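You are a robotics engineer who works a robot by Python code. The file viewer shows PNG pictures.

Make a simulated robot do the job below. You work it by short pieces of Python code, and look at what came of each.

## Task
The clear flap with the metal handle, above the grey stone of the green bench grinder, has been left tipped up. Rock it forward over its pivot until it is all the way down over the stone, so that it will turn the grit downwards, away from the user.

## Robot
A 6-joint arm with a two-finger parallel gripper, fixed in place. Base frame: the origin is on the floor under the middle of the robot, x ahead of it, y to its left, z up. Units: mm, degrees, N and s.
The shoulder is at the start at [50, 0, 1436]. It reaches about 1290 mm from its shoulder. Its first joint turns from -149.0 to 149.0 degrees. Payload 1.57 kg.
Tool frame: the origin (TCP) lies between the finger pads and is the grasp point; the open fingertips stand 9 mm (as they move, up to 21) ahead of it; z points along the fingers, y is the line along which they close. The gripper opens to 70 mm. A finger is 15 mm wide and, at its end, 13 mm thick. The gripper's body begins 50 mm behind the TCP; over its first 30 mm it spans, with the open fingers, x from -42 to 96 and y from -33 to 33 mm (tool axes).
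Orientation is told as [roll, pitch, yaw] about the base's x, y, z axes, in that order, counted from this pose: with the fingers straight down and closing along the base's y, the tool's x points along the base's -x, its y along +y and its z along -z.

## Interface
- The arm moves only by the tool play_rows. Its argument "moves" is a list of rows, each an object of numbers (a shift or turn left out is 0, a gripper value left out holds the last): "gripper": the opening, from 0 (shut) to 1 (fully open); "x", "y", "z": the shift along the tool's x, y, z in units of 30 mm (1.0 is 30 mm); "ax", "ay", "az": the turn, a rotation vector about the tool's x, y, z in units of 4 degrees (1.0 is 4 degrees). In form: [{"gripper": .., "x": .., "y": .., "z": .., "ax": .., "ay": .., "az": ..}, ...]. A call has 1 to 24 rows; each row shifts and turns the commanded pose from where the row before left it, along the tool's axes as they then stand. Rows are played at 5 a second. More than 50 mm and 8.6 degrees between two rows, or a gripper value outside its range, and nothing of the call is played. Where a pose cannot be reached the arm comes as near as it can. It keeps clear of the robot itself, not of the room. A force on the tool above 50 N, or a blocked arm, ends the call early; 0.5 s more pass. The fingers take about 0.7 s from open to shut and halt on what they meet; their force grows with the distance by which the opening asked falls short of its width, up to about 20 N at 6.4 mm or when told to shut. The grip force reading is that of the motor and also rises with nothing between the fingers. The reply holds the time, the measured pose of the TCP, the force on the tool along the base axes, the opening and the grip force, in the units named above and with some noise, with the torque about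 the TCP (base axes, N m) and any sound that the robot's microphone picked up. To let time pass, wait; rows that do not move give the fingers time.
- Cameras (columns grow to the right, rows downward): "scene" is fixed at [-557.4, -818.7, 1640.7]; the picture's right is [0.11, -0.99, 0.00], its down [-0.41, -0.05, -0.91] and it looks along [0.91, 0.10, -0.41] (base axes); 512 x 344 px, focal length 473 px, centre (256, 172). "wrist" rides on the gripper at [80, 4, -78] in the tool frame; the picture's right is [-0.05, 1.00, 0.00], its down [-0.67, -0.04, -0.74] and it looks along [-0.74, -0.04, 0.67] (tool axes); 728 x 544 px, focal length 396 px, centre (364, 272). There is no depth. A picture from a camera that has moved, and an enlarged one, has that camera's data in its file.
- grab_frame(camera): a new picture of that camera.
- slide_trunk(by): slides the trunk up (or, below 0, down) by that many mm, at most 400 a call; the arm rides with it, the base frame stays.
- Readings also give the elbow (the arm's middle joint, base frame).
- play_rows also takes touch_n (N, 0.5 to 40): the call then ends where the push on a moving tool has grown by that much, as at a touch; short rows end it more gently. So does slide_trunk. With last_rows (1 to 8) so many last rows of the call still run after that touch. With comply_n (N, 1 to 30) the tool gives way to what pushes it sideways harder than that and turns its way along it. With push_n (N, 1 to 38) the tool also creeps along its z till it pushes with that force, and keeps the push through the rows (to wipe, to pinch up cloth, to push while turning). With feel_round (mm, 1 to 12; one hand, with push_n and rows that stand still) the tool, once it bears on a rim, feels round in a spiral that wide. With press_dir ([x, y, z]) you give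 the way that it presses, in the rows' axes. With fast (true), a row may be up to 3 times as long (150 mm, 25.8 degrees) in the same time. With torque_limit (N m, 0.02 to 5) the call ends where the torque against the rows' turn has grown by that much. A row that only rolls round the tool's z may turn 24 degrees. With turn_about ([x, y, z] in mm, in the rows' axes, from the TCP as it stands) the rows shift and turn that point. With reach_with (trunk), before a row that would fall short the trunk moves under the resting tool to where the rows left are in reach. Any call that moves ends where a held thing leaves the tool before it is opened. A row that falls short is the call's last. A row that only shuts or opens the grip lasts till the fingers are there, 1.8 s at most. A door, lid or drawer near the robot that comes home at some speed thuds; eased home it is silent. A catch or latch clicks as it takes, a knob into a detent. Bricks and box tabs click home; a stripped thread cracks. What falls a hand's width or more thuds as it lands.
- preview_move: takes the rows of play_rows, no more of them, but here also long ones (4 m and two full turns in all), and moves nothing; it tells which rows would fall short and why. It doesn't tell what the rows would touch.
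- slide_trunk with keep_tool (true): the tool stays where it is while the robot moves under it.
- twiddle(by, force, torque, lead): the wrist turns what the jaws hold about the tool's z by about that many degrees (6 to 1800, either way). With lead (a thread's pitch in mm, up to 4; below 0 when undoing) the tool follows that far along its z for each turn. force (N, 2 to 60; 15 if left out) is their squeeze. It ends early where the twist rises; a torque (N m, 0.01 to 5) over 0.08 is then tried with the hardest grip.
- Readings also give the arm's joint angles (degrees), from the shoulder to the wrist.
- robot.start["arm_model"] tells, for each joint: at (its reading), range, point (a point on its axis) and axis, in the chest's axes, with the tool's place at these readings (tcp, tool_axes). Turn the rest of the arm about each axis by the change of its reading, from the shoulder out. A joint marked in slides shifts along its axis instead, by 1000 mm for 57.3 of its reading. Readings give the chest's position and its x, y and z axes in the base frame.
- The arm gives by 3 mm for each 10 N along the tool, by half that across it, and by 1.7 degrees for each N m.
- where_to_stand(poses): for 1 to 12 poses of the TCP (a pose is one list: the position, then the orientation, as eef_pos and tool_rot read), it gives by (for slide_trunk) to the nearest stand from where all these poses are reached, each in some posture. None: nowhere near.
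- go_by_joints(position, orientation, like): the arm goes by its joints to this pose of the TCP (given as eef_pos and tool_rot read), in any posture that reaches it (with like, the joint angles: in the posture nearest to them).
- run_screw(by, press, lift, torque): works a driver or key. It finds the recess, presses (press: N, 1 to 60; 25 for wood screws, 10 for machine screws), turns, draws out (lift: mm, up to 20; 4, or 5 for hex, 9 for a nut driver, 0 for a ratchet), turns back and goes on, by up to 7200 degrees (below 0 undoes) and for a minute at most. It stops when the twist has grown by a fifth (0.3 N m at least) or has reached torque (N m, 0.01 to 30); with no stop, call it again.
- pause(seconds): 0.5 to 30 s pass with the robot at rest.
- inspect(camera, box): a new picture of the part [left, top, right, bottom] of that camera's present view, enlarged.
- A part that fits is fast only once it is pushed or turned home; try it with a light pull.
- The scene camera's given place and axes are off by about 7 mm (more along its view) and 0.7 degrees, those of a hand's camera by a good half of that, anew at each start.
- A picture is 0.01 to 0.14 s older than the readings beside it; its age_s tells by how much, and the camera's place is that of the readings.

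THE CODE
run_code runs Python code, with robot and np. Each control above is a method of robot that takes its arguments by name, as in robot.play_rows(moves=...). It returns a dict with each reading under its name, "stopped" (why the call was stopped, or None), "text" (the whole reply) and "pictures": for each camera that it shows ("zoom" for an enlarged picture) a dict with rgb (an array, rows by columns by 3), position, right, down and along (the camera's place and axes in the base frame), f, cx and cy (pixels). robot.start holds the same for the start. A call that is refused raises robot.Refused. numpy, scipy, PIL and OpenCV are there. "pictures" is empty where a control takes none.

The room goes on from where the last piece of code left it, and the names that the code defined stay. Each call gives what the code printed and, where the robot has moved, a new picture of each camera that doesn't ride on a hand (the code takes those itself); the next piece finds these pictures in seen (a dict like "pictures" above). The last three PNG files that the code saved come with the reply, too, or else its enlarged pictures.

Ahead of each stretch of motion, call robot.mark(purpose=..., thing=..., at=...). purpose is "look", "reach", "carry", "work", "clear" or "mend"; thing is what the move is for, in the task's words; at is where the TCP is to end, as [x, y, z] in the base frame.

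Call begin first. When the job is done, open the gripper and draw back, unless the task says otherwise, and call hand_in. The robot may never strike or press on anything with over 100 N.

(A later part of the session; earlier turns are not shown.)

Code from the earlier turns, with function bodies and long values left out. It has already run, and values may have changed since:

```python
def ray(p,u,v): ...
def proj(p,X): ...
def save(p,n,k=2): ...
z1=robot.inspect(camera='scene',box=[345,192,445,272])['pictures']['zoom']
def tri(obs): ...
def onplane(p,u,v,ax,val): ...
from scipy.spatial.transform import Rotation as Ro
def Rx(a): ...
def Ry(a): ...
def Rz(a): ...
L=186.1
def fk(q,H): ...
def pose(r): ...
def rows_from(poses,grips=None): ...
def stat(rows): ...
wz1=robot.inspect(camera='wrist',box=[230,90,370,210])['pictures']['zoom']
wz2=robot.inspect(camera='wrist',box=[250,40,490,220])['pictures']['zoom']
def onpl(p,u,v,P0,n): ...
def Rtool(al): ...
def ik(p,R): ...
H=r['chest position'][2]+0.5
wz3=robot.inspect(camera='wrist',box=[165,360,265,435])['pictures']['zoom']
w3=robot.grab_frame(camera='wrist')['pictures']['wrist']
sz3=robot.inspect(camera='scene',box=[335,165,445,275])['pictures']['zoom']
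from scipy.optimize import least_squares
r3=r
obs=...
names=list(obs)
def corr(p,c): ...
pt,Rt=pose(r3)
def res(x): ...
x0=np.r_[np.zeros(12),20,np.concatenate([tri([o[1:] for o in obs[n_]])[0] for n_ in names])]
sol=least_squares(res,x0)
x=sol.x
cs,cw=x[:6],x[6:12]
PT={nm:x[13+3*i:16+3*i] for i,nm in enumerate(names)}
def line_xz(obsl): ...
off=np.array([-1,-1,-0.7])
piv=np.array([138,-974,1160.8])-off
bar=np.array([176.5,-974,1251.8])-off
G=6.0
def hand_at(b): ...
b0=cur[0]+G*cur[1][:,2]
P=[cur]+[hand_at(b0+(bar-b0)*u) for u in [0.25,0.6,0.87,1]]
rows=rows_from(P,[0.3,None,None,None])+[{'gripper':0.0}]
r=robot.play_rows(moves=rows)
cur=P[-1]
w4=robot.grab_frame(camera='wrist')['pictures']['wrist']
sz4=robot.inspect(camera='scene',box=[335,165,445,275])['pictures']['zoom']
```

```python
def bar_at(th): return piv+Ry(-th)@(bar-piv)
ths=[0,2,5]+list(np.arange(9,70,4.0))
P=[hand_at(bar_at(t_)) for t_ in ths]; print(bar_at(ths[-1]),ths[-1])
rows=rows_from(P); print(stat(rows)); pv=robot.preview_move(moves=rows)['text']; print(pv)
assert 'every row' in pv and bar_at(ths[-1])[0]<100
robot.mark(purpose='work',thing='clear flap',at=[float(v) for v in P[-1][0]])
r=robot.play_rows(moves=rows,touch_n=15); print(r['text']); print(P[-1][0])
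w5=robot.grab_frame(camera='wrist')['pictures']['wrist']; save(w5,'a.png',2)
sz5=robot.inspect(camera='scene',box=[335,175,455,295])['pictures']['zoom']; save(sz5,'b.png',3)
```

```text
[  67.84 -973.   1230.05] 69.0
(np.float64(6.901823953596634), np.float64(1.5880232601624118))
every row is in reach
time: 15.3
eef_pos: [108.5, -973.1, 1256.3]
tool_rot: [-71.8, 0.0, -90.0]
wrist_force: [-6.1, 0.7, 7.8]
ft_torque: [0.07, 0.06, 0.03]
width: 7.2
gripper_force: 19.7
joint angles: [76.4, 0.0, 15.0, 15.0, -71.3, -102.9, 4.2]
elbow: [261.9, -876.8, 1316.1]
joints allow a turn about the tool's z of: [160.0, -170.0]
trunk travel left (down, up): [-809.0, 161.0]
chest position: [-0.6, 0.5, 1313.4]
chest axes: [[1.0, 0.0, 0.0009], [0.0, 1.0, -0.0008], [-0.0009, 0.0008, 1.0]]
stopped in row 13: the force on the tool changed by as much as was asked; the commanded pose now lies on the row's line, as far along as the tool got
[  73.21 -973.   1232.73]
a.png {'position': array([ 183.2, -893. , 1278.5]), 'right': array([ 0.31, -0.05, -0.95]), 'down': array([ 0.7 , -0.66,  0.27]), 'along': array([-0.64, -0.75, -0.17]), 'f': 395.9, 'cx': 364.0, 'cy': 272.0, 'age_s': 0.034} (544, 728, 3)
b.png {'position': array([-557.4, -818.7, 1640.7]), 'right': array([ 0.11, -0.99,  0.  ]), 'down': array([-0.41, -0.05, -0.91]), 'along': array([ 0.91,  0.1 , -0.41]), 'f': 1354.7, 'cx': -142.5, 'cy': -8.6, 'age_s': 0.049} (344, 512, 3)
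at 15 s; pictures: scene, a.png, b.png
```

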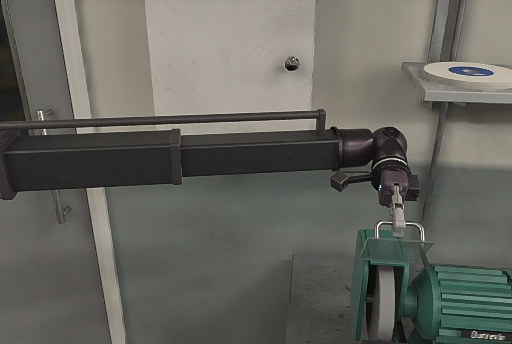

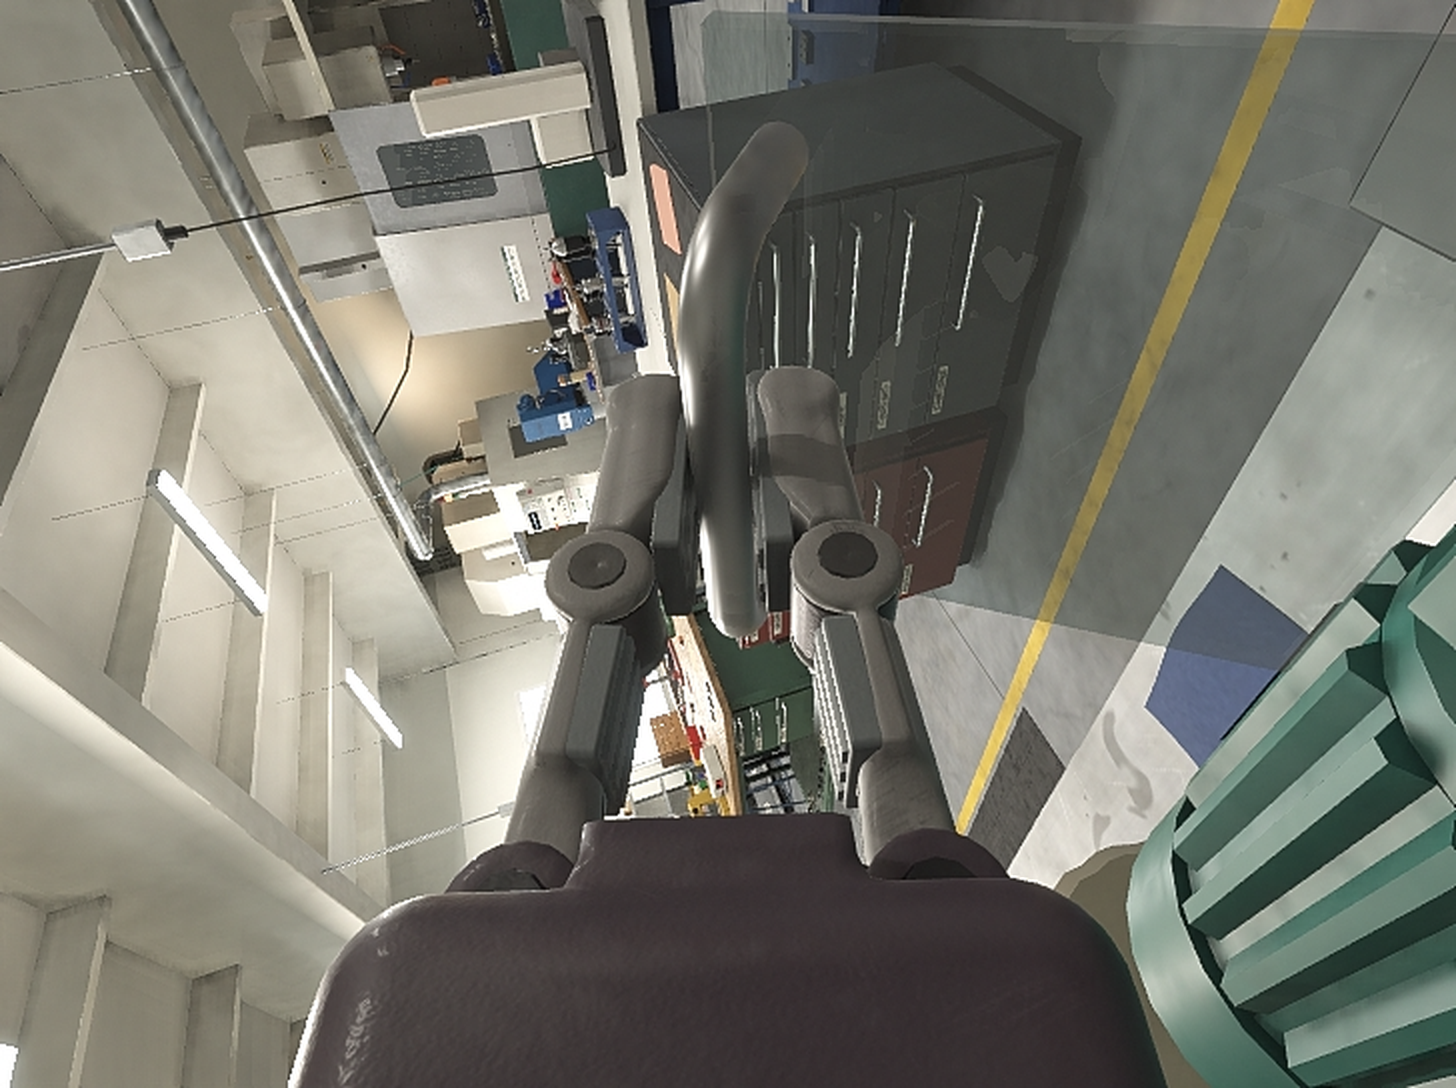

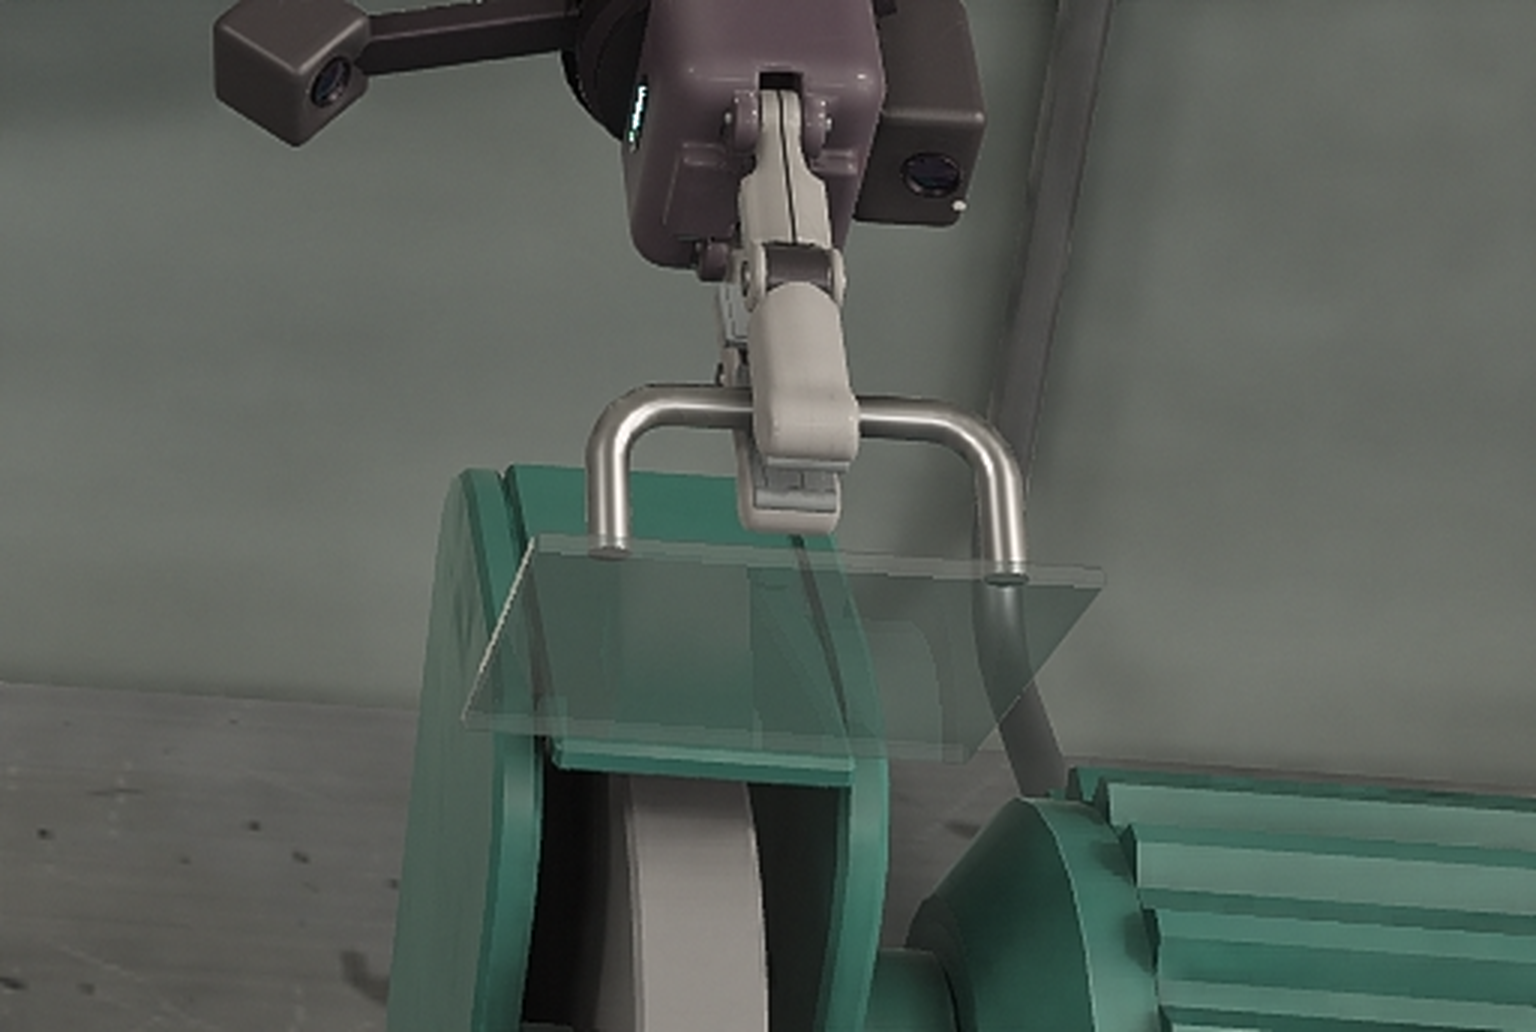

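```python
r5=r
fl=tri([(corr(sz5,cs),609/3,551/3),(corr(w5,cw),778/2,152/2)]);print(fl)
fl0=tri([(corr(sz4,cs),609/3,419/3),(corr(w4,cw),615/2,155/2)]);print(fl0)
print('bar0',line_xz([(corr(sz4,cs),690/3,356/3),(corr(w4,cw),717/2,350/2)]))
print('bar1',line_xz([(corr(sz5,cs),700/3,405/3),(corr(w5,cw),714/2,380/2)]))
for u,v in [(712,22),(1000,33),(1300,44)]: print(onplane(corr(w5,cw),u/2,v/2,1,-925))
for u,v in [(930,598),(1290,670)]: print(onplane(corr(w5,cw),u/2,v/2,1,-1024))
for u,v in [(1042,425),(870,487)]: print(onplane(corr(w4,cw),u/2,v/2,1,-1024))
pp=[]
for i in range(6):
    g=robot.grab_frame(camera='wrist'); pp.append(g['pictures']['wrist']['position'])
print(g['text'],np.array(pp))
Rc=P[12][1]
for d in [(0,0,20),(0,0,-20)]:
    v=Rc.T@np.array(d)/30; print(d,robot.preview_move(moves=[dict(x=float(v[0]),y=float(v[1]),z=float(v[2]))])['text'])
for t_ in [41,42,43,44,45]: print(t_,hand_at(bar_at(t_))[0],np.degrees(np.arccos(-hand_at(bar_at(t_))[1][2,2])))
```

```text
(array([  81.79, -940.04, 1239.18]), [array([ 1.1, -0.6]), array([ 1. , -2.5])])
(array([ 147.67, -940.44, 1254.54]), [array([ 0.7, -0.5]), array([ 0.6, -1.6])])
bar0 [ 178.   1251.63]
bar1 [ 104.85 1256.7 ]
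[  81.42 -925.   1247.17]
[ 100.84 -925.   1221.88]
[ 117.49 -925.   1199.97]
[  100.04 -1024.    1215.19]
[  137.19 -1024.    1163.57]
[  139.94 -1024.    1161.65]
[  143.14 -1024.    1208.5 ]
taken [[ 183.2 -893.  1278.5]
 [ 183.2 -893.  1278.5]
 [ 183.2 -893.  1278.5]
 [ 183.2 -893.  1278.5]
 [ 183.2 -893.  1278.5]
 [ 183.2 -893.  1278.5]]
(0, 0, 20) would fall short: row 1 (row 1: the arm can't take that pose from this posture; short by 22.0 mm and 0.0 degrees; no clear posture reaches the last pose from here; with reach_with the robot looks for a place from which the rows are in reach)
(0, 0, -20) would fall short: row 1 (row 1: the arm can't take that pose from this posture; short by 17.0 mm and 0.0 degrees; no clear posture reaches the last pose from here; with reach_with the robot looks for a place from which the rows are in reach)
41 [ 114.05 -973.   1257.32] 71.68579841986897
42 [ 112.41 -973.   1256.79] 71.51318764093214
43 [ 110.78 -973.   1256.23] 71.33144731774277
44 [ 109.16 -973.   1255.64] 71.1406018160533
45 [ 107.55 -973.   1255.03] 70.9406762791647
at 15 s; pictures: scene
```

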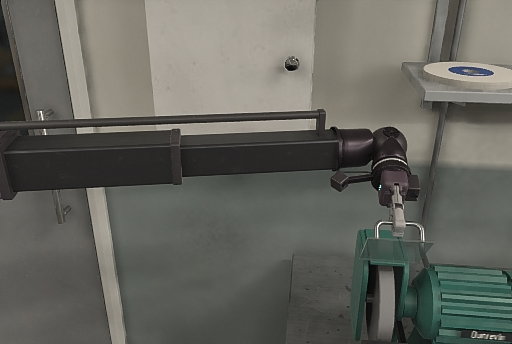

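```python
G=4.0
piv=np.array([135.5,-973,1160.5]); bnow=np.array([104.3,-973,1256.6])
def bar_at(th): return piv+Ry(-(th-43))@(bnow-piv)
cur=(np.array([108.5,-973,1255.4]),Rtool(71.05))
ths=[45]+list(np.arange(48,91,3.0))
P=[cur]+[hand_at(bar_at(t_)) for t_ in ths]
rows=rows_from(P); print(stat(rows)); pv=robot.preview_move(moves=rows)['text']; print(pv)
assert 'every row' in pv
robot.mark(purpose='work',thing='clear flap',at=[float(v) for v in P[-1][0]])
r=robot.play_rows(moves=rows,touch_n=18); print(r['text']); print(P[-1][0],ths[-1],np.degrees(np.arccos(-P[-1][1][2,2])))
w6=robot.grab_frame(camera='wrist')['pictures']['wrist']; save(w6,'a.png',2)
sz6=robot.inspect(camera='scene',box=[335,195,455,315])['pictures']['zoom']; save(sz6,'b.png',3)
print('tcp by cam',w6['position']-pose(r)[1]@np.array([80,4,-78]))
```

```text
(np.float64(5.287895041027358), np.float64(1.7510998167035476))
would fall short: row 14 (row 14: the arm can't take that pose from this posture; short by 3.0 mm and 2.0 degrees; no clear posture reaches the last pose from here; it does with the tool turned by [-9.0, 0.0, 12.0] degrees about the base axes; with reach_with the robot looks for a place from which the rows are in reach)
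Traceback (most recent call last):
  File "code18", line 9, in <module>
    assert 'every row' in pv
           ^^^^^^^^^^^^^^^^^
AssertionError
at 15 s; pictures: scene
```

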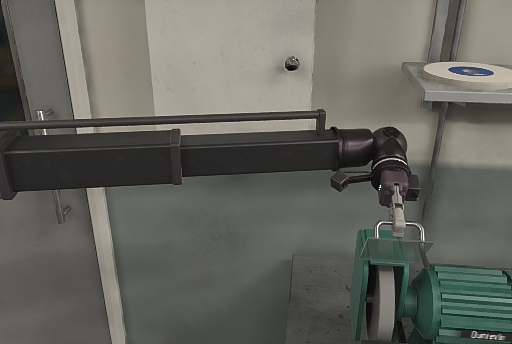

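```python
import re
Rc=cur[1]
def short(d):
    v=Rc.T@np.array(d,float)/30; t_=robot.preview_move(moves=[dict(x=float(v[0]),y=float(v[1]),z=float(v[2]))])['text']
    m=re.search(r'short by ([\d.]+) mm and ([\d.]+)',t_); return (float(m[1]),float(m[2])) if m else t_[:40]
for base in [(0,0),(-200,0),(-500,0),(-200,400)]:
    print(base,[(dz,short((*base,dz))) for dz in [20,20.3,20.6,-20,-20.3,-20.6]])
for dy in [-60,-80,-100,-120,-150]: print(dy,short((0,dy,-2.3)))
for dx in [-900,-950,400,450]:
    W=cur[0]-L*Rc[:,2]+[dx,0,0]; print(dx,short((dx,0,-2.3)),np.hypot(W[0]-50.3,W[1]-0.5))
W=cur[0]-L*Rc[:,2]+[0,-150,0]; print(np.hypot(W[0]-50.3,W[1]-0.5))
```

```text
(0, 0) [(20, (22.0, 0.0)), (20.3, (22.0, 0.0)), (20.6, (23.0, 0.0)), (-20, (17.0, 0.0)), (-20.3, (17.0, 0.0)), (-20.6, (18.0, 0.0))]
(-200, 0) [(20, (191.0, 0.0)), (20.3, (191.0, 0.0)), (20.6, (191.0, 0.0)), (-20, (141.0, 0.0)), (-20.3, (151.0, 0.0)), (-20.6, (151.0, 0.0))]
(-500, 0) [(20, (478.0, 0.0)), (20.3, (478.0, 0.0)), (20.6, (478.0, 0.0)), (-20, (376.0, 0.0)), (-20.3, (376.0, 0.0)), (-20.6, (376.0, 0.0))]
(-200, 400) [(20, (436.0, 0.0)), (20.3, (436.0, 0.0)), (20.6, (436.0, 0.0)), (-20, (324.0, 0.0)), (-20.3, (324.0, 0.0)), (-20.6, (324.0, 0.0))]
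-60 every row is in reach
-80 every row is in reach
-100 every row is in reach
-120 (6.0, 0.0)
-150 (37.0, 0.0)
-900 (120.0, 0.0) 1179.3953945309718
-950 (179.0, 0.0) 1208.326162643562
400 (242.0, 0.0) 1161.864626689179
450 (291.0, 0.0) 1189.8952861758619
1147.653414692772
at 15 s; pictures: scene
```

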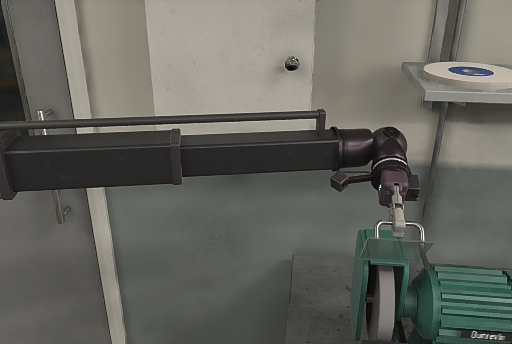

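```python
def ok(ds):
    mv=[]
    for d in ds:
        v=Rc.T@np.array(d,float)/30; mv.append(dict(x=float(v[0]),y=float(v[1]),z=float(v[2])))
    return 'every row' in robot.preview_move(moves=mv)['text']
for base in [(0,0),(-100,0),(100,0),(-200,0),(0,300)]:
    good=[dz for dz in np.arange(-8,8.1,0.5) if ok([(0,0,-2.5),(*base,dz)])]
    print(base,(min(good),max(good)) if good else None)
```

```text
(0, 0) (np.float64(-3.0), np.float64(3.5))
(-100, 0) (np.float64(-2.5), np.float64(3.5))
(100, 0) (np.float64(-3.0), np.float64(3.5))
(-200, 0) (np.float64(-2.0), np.float64(4.5))
(0, 300) (np.float64(-2.5), np.float64(3.5))
at 15 s; pictures: scene
```

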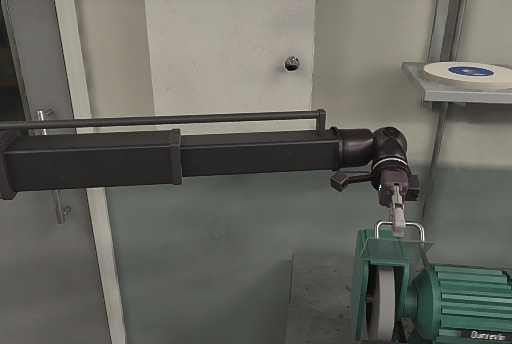

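```python
H=1313.8
P=[cur]+[hand_at(bar_at(t_)) for t_ in ths]
rows=rows_from(P); print(stat(rows)); pv=robot.preview_move(moves=rows)['text']; print(pv)
assert 'every row' in pv
robot.mark(purpose='work',thing='clear flap',at=[float(v) for v in P[-1][0]])
r=robot.play_rows(moves=rows,touch_n=18); print(r['text']); print(P[-1][0],ths[-1],np.degrees(np.arccos(-P[-1][1][2,2])))
w6=robot.grab_frame(camera='wrist')['pictures']['wrist']; save(w6,'a.png',2)
sz6=robot.inspect(camera='scene',box=[335,195,455,315])['pictures']['zoom']; save(sz6,'b.png',3)
print('tcp by cam',w6['position']-pose(r)[1]@np.array([80,4,-78]))
```

```text
(np.float64(5.287425570244808), np.float64(1.7353634999033118))
every row is in reach
time: 19.1
eef_pos: [46.8, -972.9, 1204.9]
tool_rot: [-54.8, 0.3, -89.8]
wrist_force: [-6.0, -2.2, 4.6]
ft_torque: [0.08, 0.0, 0.18]
width: 7.2
gripper_force: 20.1
joint angles: [81.3, 0.0, 14.5, 14.5, -54.5, -97.0, 4.7]
elbow: [182.8, -876.4, 1312.3]
joints allow a turn about the tool's z of: [160.0, -170.0]
trunk travel left (down, up): [-809.0, 161.0]
chest position: [-1.7, 0.1, 1312.3]
chest axes: [[1.0, 0.0, 0.0008], [0.0, 1.0, -0.0002], [-0.0008, 0.0002, 1.0]]
[  47.19 -973.   1205.55] 90.0 54.43090243127529
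a.png {'position': array([ 111.8, -893.7, 1248. ]), 'right': array([ 0.58, -0.05, -0.81]), 'down': array([ 0.59, -0.67,  0.46]), 'along': array([-0.56, -0.74, -0.36]), 'f': 395.9, 'cx': 364.0, 'cy': 272.0, 'age_s': 0.051} (544, 728, 3)
b.png {'position': array([-557.4, -818.7, 1640.7]), 'right': array([ 0.11, -0.99,  0.  ]), 'down': array([-0.41, -0.05, -0.91]), 'along': array([ 0.91,  0.1 , -0.41]), 'f': 1354.7, 'cx': -142.5, 'cy': -65.9, 'age_s': 0.033} (344, 512, 3)
tcp by cam [  46.04 -973.71 1205.89]
at 19 s; pictures: scene, a.png, b.png
```

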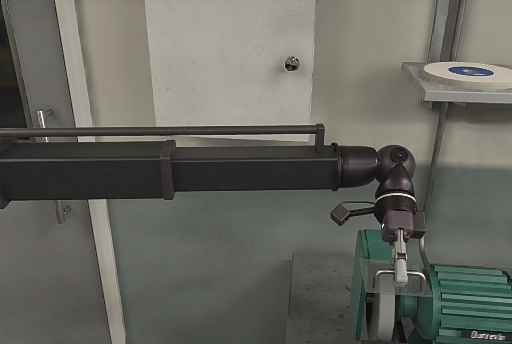

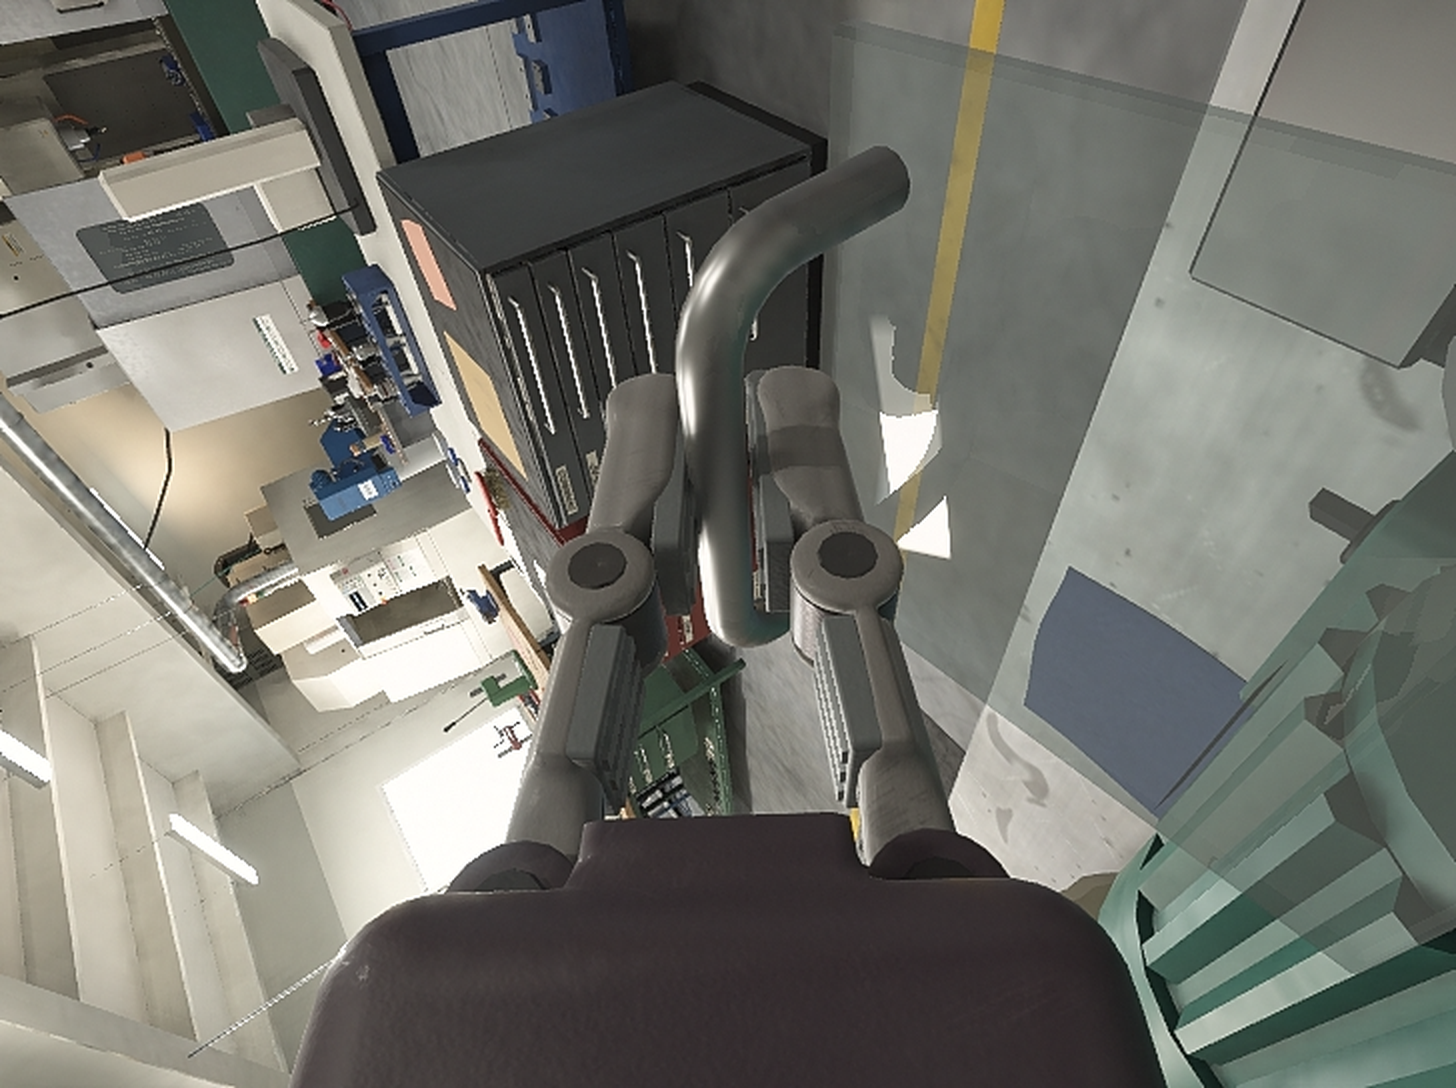

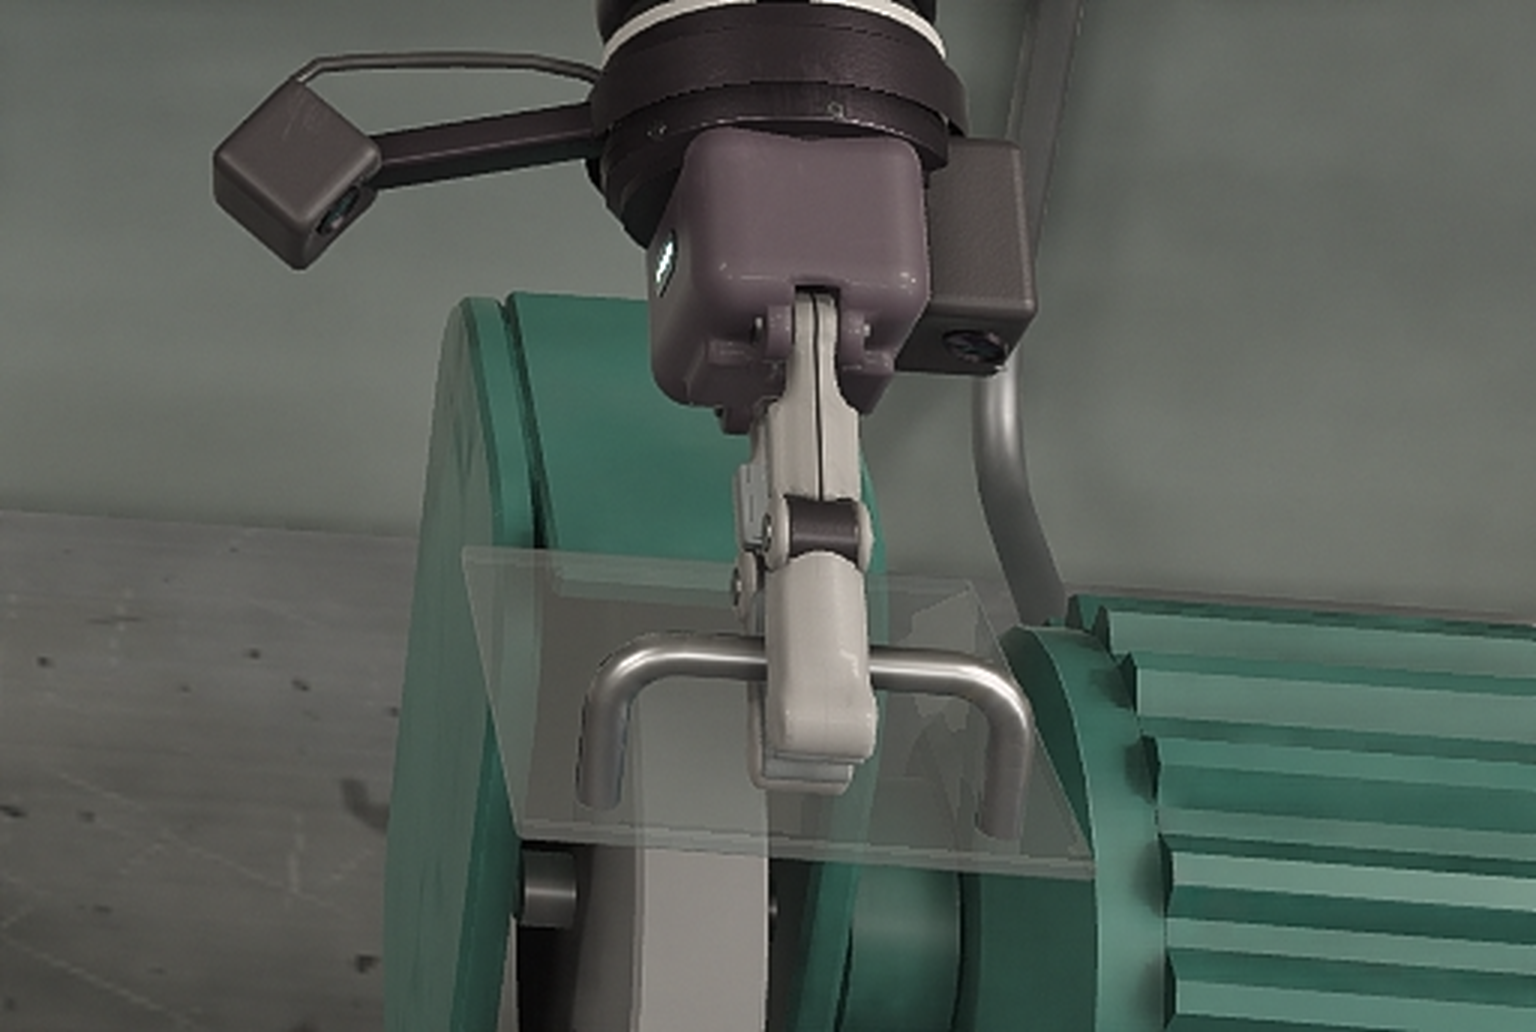

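```python
r6=r; cur=P[-1]
fl2=tri([(corr(sz6,cs),599/3,797/3),(corr(w6,cw),887/2,177/2)]);print(fl2)
b2=line_xz([(corr(sz6,cs),710/3,655/3),(corr(w6,cw),712/2,400/2)]);print(b2)
def circ(pts):
    pts=np.array(pts);A=np.c_[2*pts,np.ones(len(pts))];c=np.linalg.lstsq(A,(pts**2).sum(1),rcond=None)[0];return c[:2],np.sqrt(c[2]+c[0]**2+c[1]**2)
print(circ([[178,1251.63],[104.85,1256.7],b2]),circ([fl0[0][[0,2]],fl[0][[0,2]],fl2[0][[0,2]]]))
d=b2-fl2[0][[0,2]];print(np.degrees(np.arctan2(d[0],d[1])),np.linalg.norm(d))
tc=w6['position']-pose(r)[1]@np.array([80,4,-78]); print(pose(r)[1].T@(np.array([b2[0],tc[1],b2[1]])-tc))
Rc=cur[1]
good=[dz for dz in np.arange(-8,8.1,0.5) if ok([(0,0,dz)])];print(min(good),max(good))
```

```text
(array([  42.58, -940.  , 1176.61]), [array([ 0.9, -0.3]), array([ 0.6, -2. ])])
[  45.9 1206. ]
(array([ 135.04, 1161.98]), np.float64(99.41520968697472)) (array([ 134.35, 1162.67]), np.float64(92.82636506432466))
6.446485110736788 29.57995779624978
[ 0.   -0.17  0.05]
-3.5 3.0
at 19 s; pictures: scene
```

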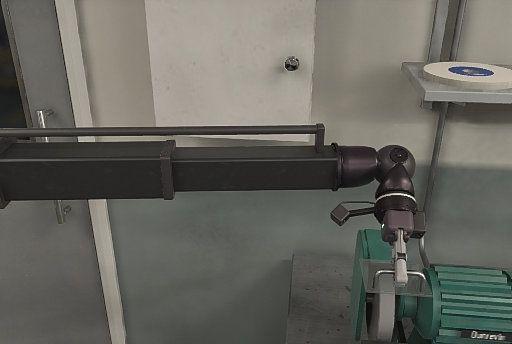

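```python
piv=np.array([135,-973.3,1162.]);RB=99.4
def bar_e(e): return piv+RB*np.array([-np.cos(np.radians(e)),0,np.sin(np.radians(e))])
es=np.linspace(26.3,-16,25)[1:]
P=[cur]
for e_ in es:
    G=-2.0*(26.3-e_)/42; P.append(hand_at(bar_e(e_)))
rows=rows_from(P); print(stat(rows)); pv=robot.preview_move(moves=rows)['text']; print(pv)
assert 'every row' in pv
robot.mark(purpose='work',thing='clear flap',at=[float(v) for v in P[-1][0]])
r=robot.play_rows(moves=rows,touch_n=13); print(r['text']); print(P[-1][0],np.degrees(np.arccos(-P[-1][1][2,2])))
w7=robot.grab_frame(camera='wrist')['pictures']['wrist']; save(w7,'a.png',2)
sz7=robot.inspect(camera='scene',box=[335,224,455,344])['pictures']['zoom']; save(sz7,'b.png',3)
print('tcp by cam',w7['position']-pose(r)[1]@np.array([80,4,-78]))
```

```text
(np.float64(3.558688559123392), np.float64(3.6350707698269487))
every row is in reach
time: 20.9
eef_pos: [41.5, -972.6, 1193.4]
tool_rot: [-49.3, 0.3, -89.7]
wrist_force: [-2.2, -2.7, 9.3]
ft_torque: [0.14, 0.02, 0.03]
width: 7.2
gripper_force: 19.7
joint angles: [82.2, 0.0, 14.4, 14.4, -49.2, -95.9, 4.6]
elbow: [172.6, -873.9, 1313.5]
joints allow a turn about the tool's z of: [160.0, -170.0]
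trunk travel left (down, up): [-809.0, 161.0]
chest position: [-0.8, 0.5, 1314.3]
chest axes: [[1.0, 0.0, 0.0006], [0.0, 1.0, -0.0006], [-0.0006, 0.0006, 1.0]]
heard: thud
stopped in row 6: the force on the tool changed by as much as was asked; the commanded pose now lies on the row's line, as far along as the tool got
[  38.99 -973.3  1132.64] 13.23214851935265
a.png {'position': array([ 102.4, -893.1, 1241.4]), 'right': array([ 0.65, -0.04, -0.76]), 'down': array([ 0.55, -0.67,  0.51]), 'along': array([-0.53, -0.74, -0.41]), 'f': 395.9, 'cx': 364.0, 'cy': 272.0, 'age_s': 0.052} (544, 728, 3)
b.png {'position': array([-557.4, -818.7, 1640.7]), 'right': array([ 0.11, -0.99,  0.  ]), 'down': array([-0.41, -0.05, -0.91]), 'along': array([ 0.91,  0.1 , -0.41]), 'f': 1354.7, 'cx': -142.5, 'cy': -149.1, 'age_s': 0.034} (344, 512, 3)
tcp by cam [  41.08 -973.17 1193.15]
at 21 s; pictures: scene, a.png, b.png
```

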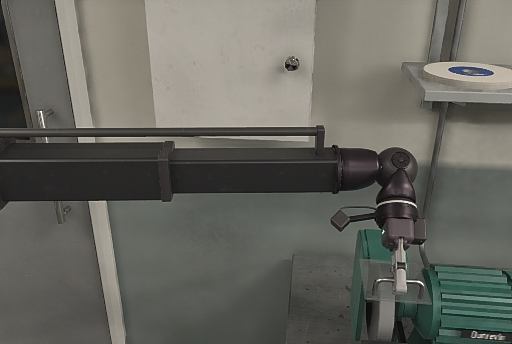

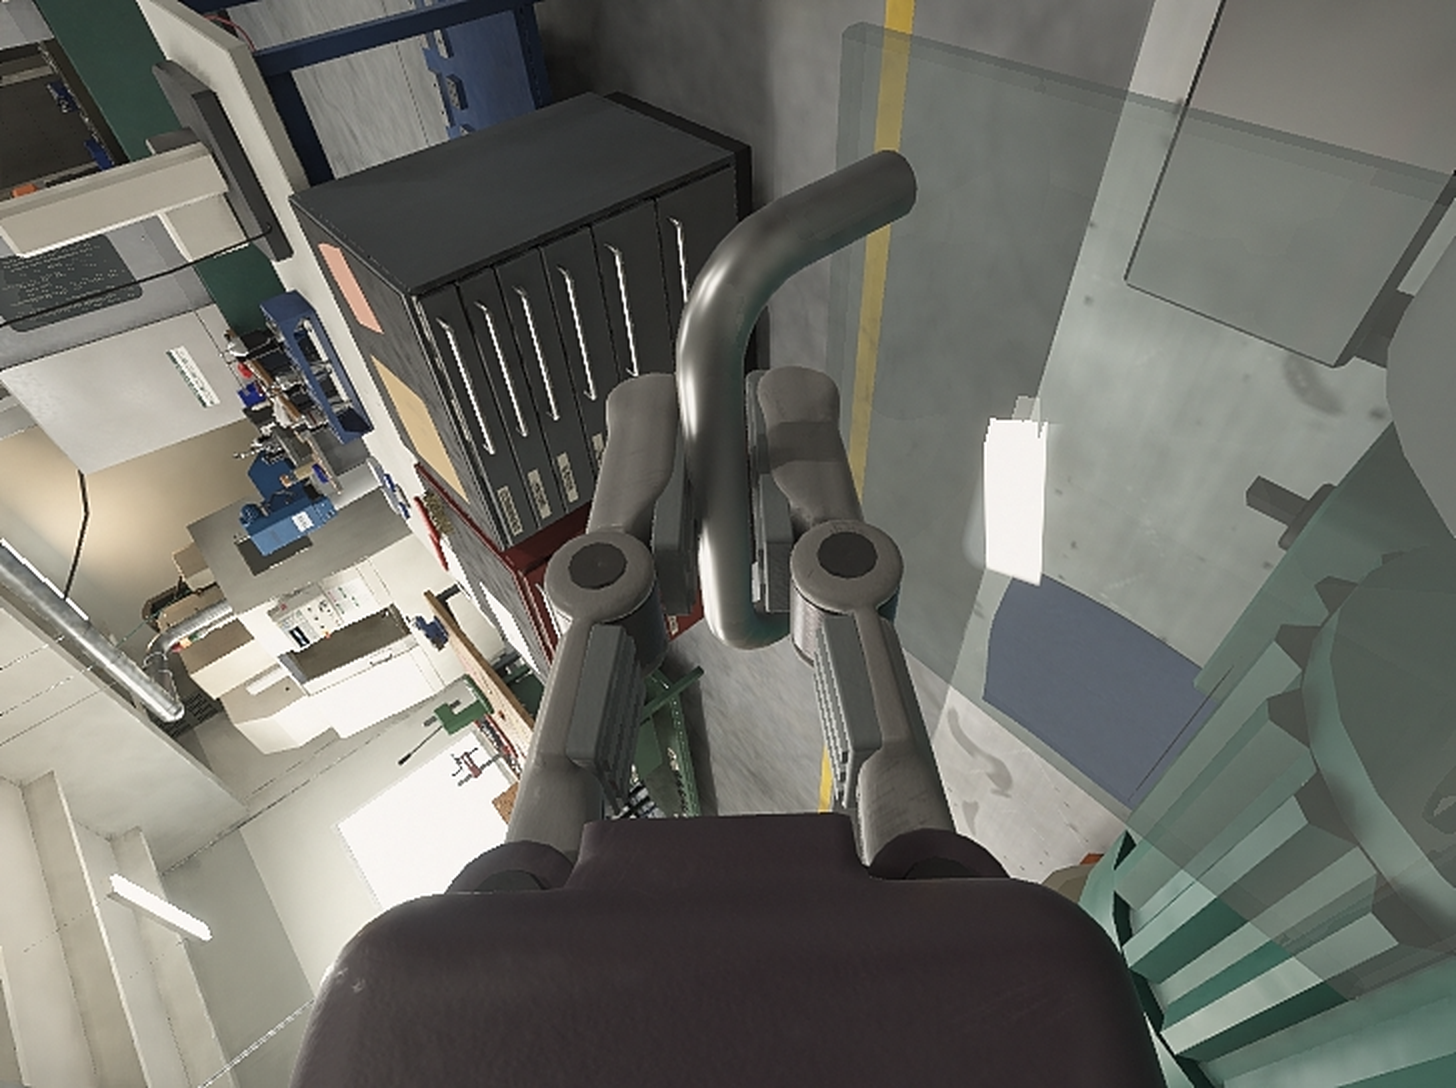

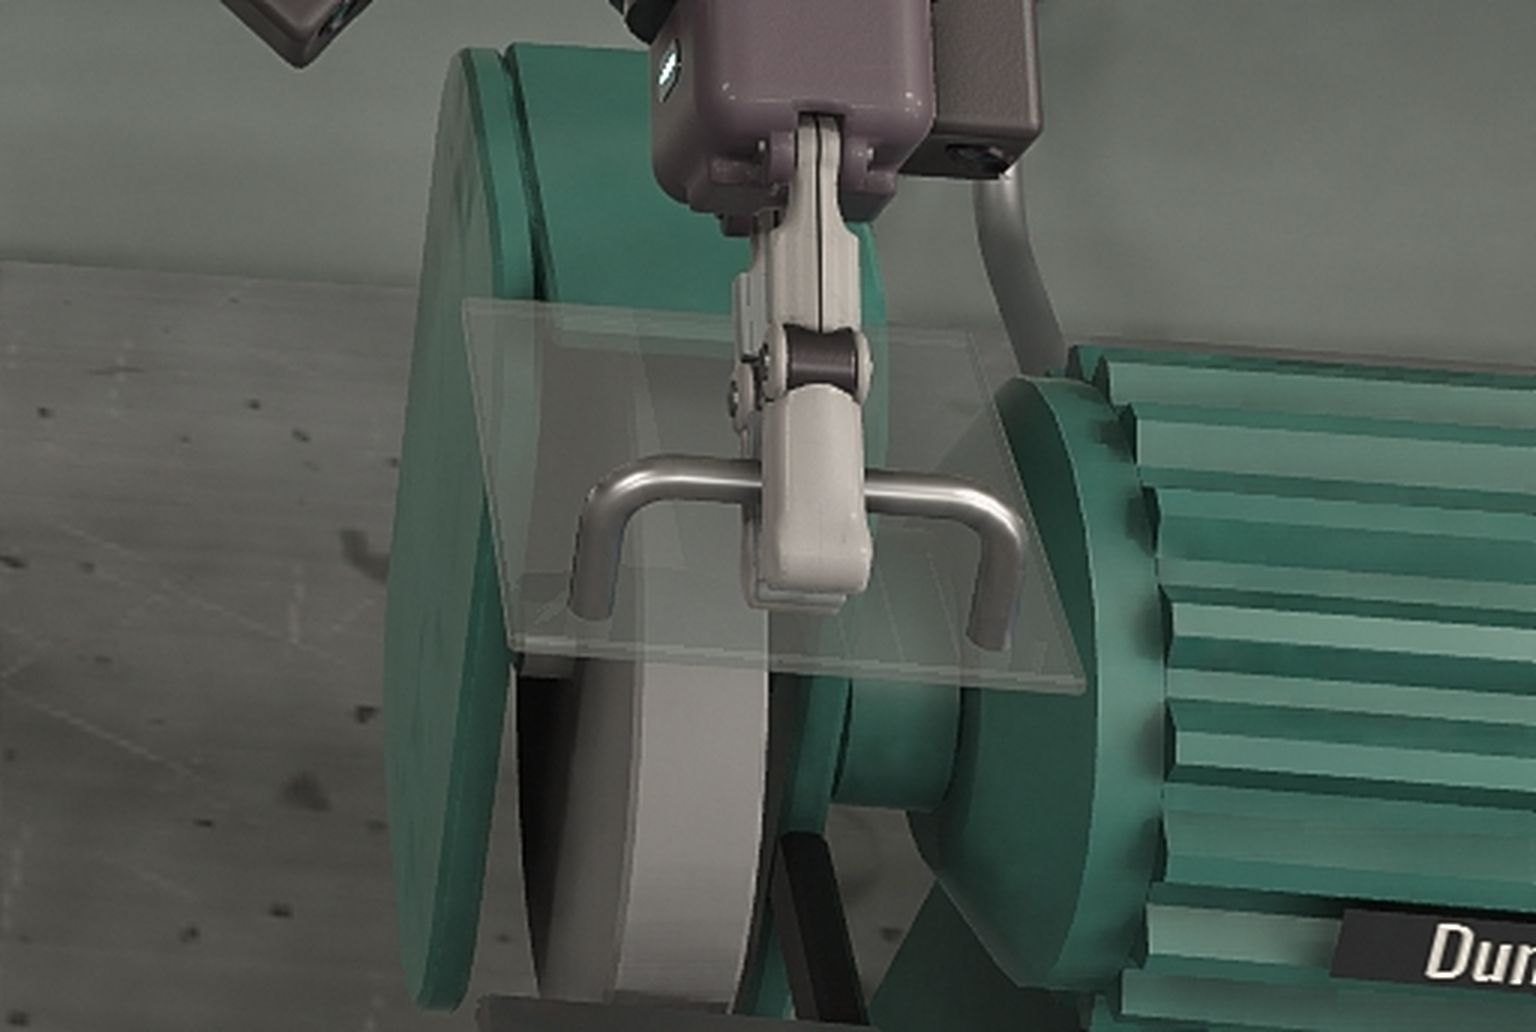

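```python
r7=r; cur=P[5]; print(cur[0],np.degrees(np.arccos(-cur[1][2,2])))
fl3=tri([(corr(sz7,cs),590/3,608/3),(corr(w7,cw),894/2,181/2)]);print(fl3)
b3=line_xz([(corr(sz7,cs),710/3,477/3),(corr(w7,cw),712/2,400/2)]);print(b3)
d=b3-fl3[0][[0,2]];print('angle above level',np.degrees(np.arctan2(d[0],d[1])))
print('left edge ends',onplane(corr(sz7,cs),464/3,298/3,0,136),tri([(corr(sz7,cs),510/3,635/3),(corr(w7,cw),846/2,36/2)]))
Rc=cur[1]
good=[dz for dz in np.arange(-8,8.1,0.5) if ok([(0,0,dz)])];print(min(good),max(good))
r=robot.pause(seconds=0.5);print(r['text'])
```

```text
[  39.88 -973.3  1191.59] 48.95367949169819
(array([  41.37, -939.43, 1164.  ]), [array([ 0.6, -0.2]), array([ 0.3, -1.4])])
[  41.62 1193.92]
angle above level 0.47830825273636407
left edge ends [ 136.   -925.26 1163.4 ] (array([  32.61, -925.19, 1164.01]), [array([ 1.9, -0.4]), array([ 0.9, -5.3])])
-5.0 1.0
time: 21.4
eef_pos: [41.5, -972.6, 1193.3]
tool_rot: [-49.6, 0.1, -89.8]
wrist_force: [-5.8, -5.2, 18.7]
mean force: [-4.23, -3.8, 14.6]
ft_torque: [0.21, -0.01, 0.17]
width: 7.2
gripper_force: 19.6
joint angles: [82.2, 0.0, 14.4, 14.4, -49.3, -95.9, 4.8]
elbow: [171.4, -874.5, 1314.3]
trunk travel left (down, up): [-809.0, 161.0]
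chest position: [-0.5, 1.0, 1314.5]
chest axes: [[1.0, 0.0, 0.0008], [0.0, 1.0, -0.0011], [-0.0008, 0.0011, 1.0]]
at 21 s; pictures: scene
```

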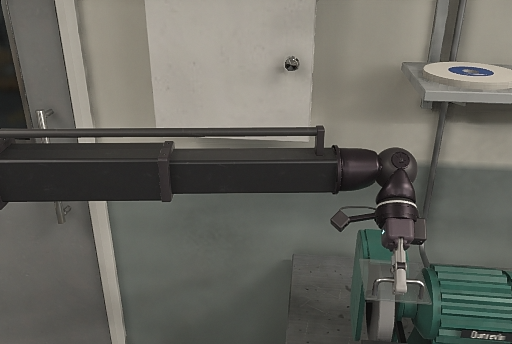

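```python
H=1312.3; bb=np.array([40.5,-973.3,1195.])
P=[cur];gr=[]
for G,g_,dy,dz in [(1,0.19,0,0),(3,None,0,0),(7,None,0,0),(14,0.28,0,0),(24,0.35,0,0),(38,0.5,0,2),(56,0.75,4,8),(76,1.0,16,17),(93,None,38,27),(105,None,68,35),(112,None,102,40),(116,None,132,43),(118,None,152,44),(118,None,160,44)]:
    P.append(hand_at(bb+[0,dy,dz]));gr.append(g_)
rows=rows_from(P,gr); print(stat(rows),P[-1][0]); pv=robot.preview_move(moves=rows)['text']; print(pv)
assert 'every row' in pv
robot.mark(purpose='clear',thing='clear flap',at=[float(v) for v in P[-1][0]])
r=robot.play_rows(moves=[rows[0],{'gripper':0.19}]+rows[1:]); print(r['text'])
w8=robot.grab_frame(camera='wrist')['pictures']['wrist']; save(w8,'a.png',2)
sz8=robot.inspect(camera='scene',box=[335,224,455,344])['pictures']['zoom']; save(sz8,'b.png',3)
```

```text
(np.float64(35.078855560144426), np.float64(4.338115679886641)) [ 155.02 -813.3  1267.44]
every row is in reach
time: 25.0
eef_pos: [157.1, -812.8, 1269.0]
tool_rot: [-76.3, -0.3, -89.8]
wrist_force: [-0.2, -0.2, 0.5]
ft_torque: [0.01, 0.01, -0.07]
width: 70.1
gripper_force: 0.1
joint angles: [70.5, 0.0, 10.9, 10.9, -75.5, -108.6, 4.9]
elbow: [305.5, -719.0, 1311.1]
joints allow a turn about the tool's z of: [160.0, -170.0]
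trunk travel left (down, up): [-809.0, 161.0]
chest position: [-0.1, 0.2, 1313.6]
chest axes: [[1.0, 0.0, 0.0001], [0.0, 1.0, 0.0001], [-0.0001, -0.0001, 1.0]]
a.png {'position': array([ 233.2, -732.1, 1283.9]), 'right': array([ 0.24, -0.05, -0.97]), 'down': array([ 0.72, -0.66,  0.21]), 'along': array([-0.65, -0.75, -0.12]), 'f': 395.9, 'cx': 364.0, 'cy': 272.0, 'age_s': 0.033} (544, 728, 3)
b.png {'position': array([-557.4, -818.7, 1640.7]), 'right': array([ 0.11, -0.99,  0.  ]), 'down': array([-0.41, -0.05, -0.91]), 'along': array([ 0.91,  0.1 , -0.41]), 'f': 1354.7, 'cx': -142.5, 'cy': -149.1, 'age_s': 0.048} (344, 512, 3)
at 25 s; pictures: scene, a.png, b.png
```

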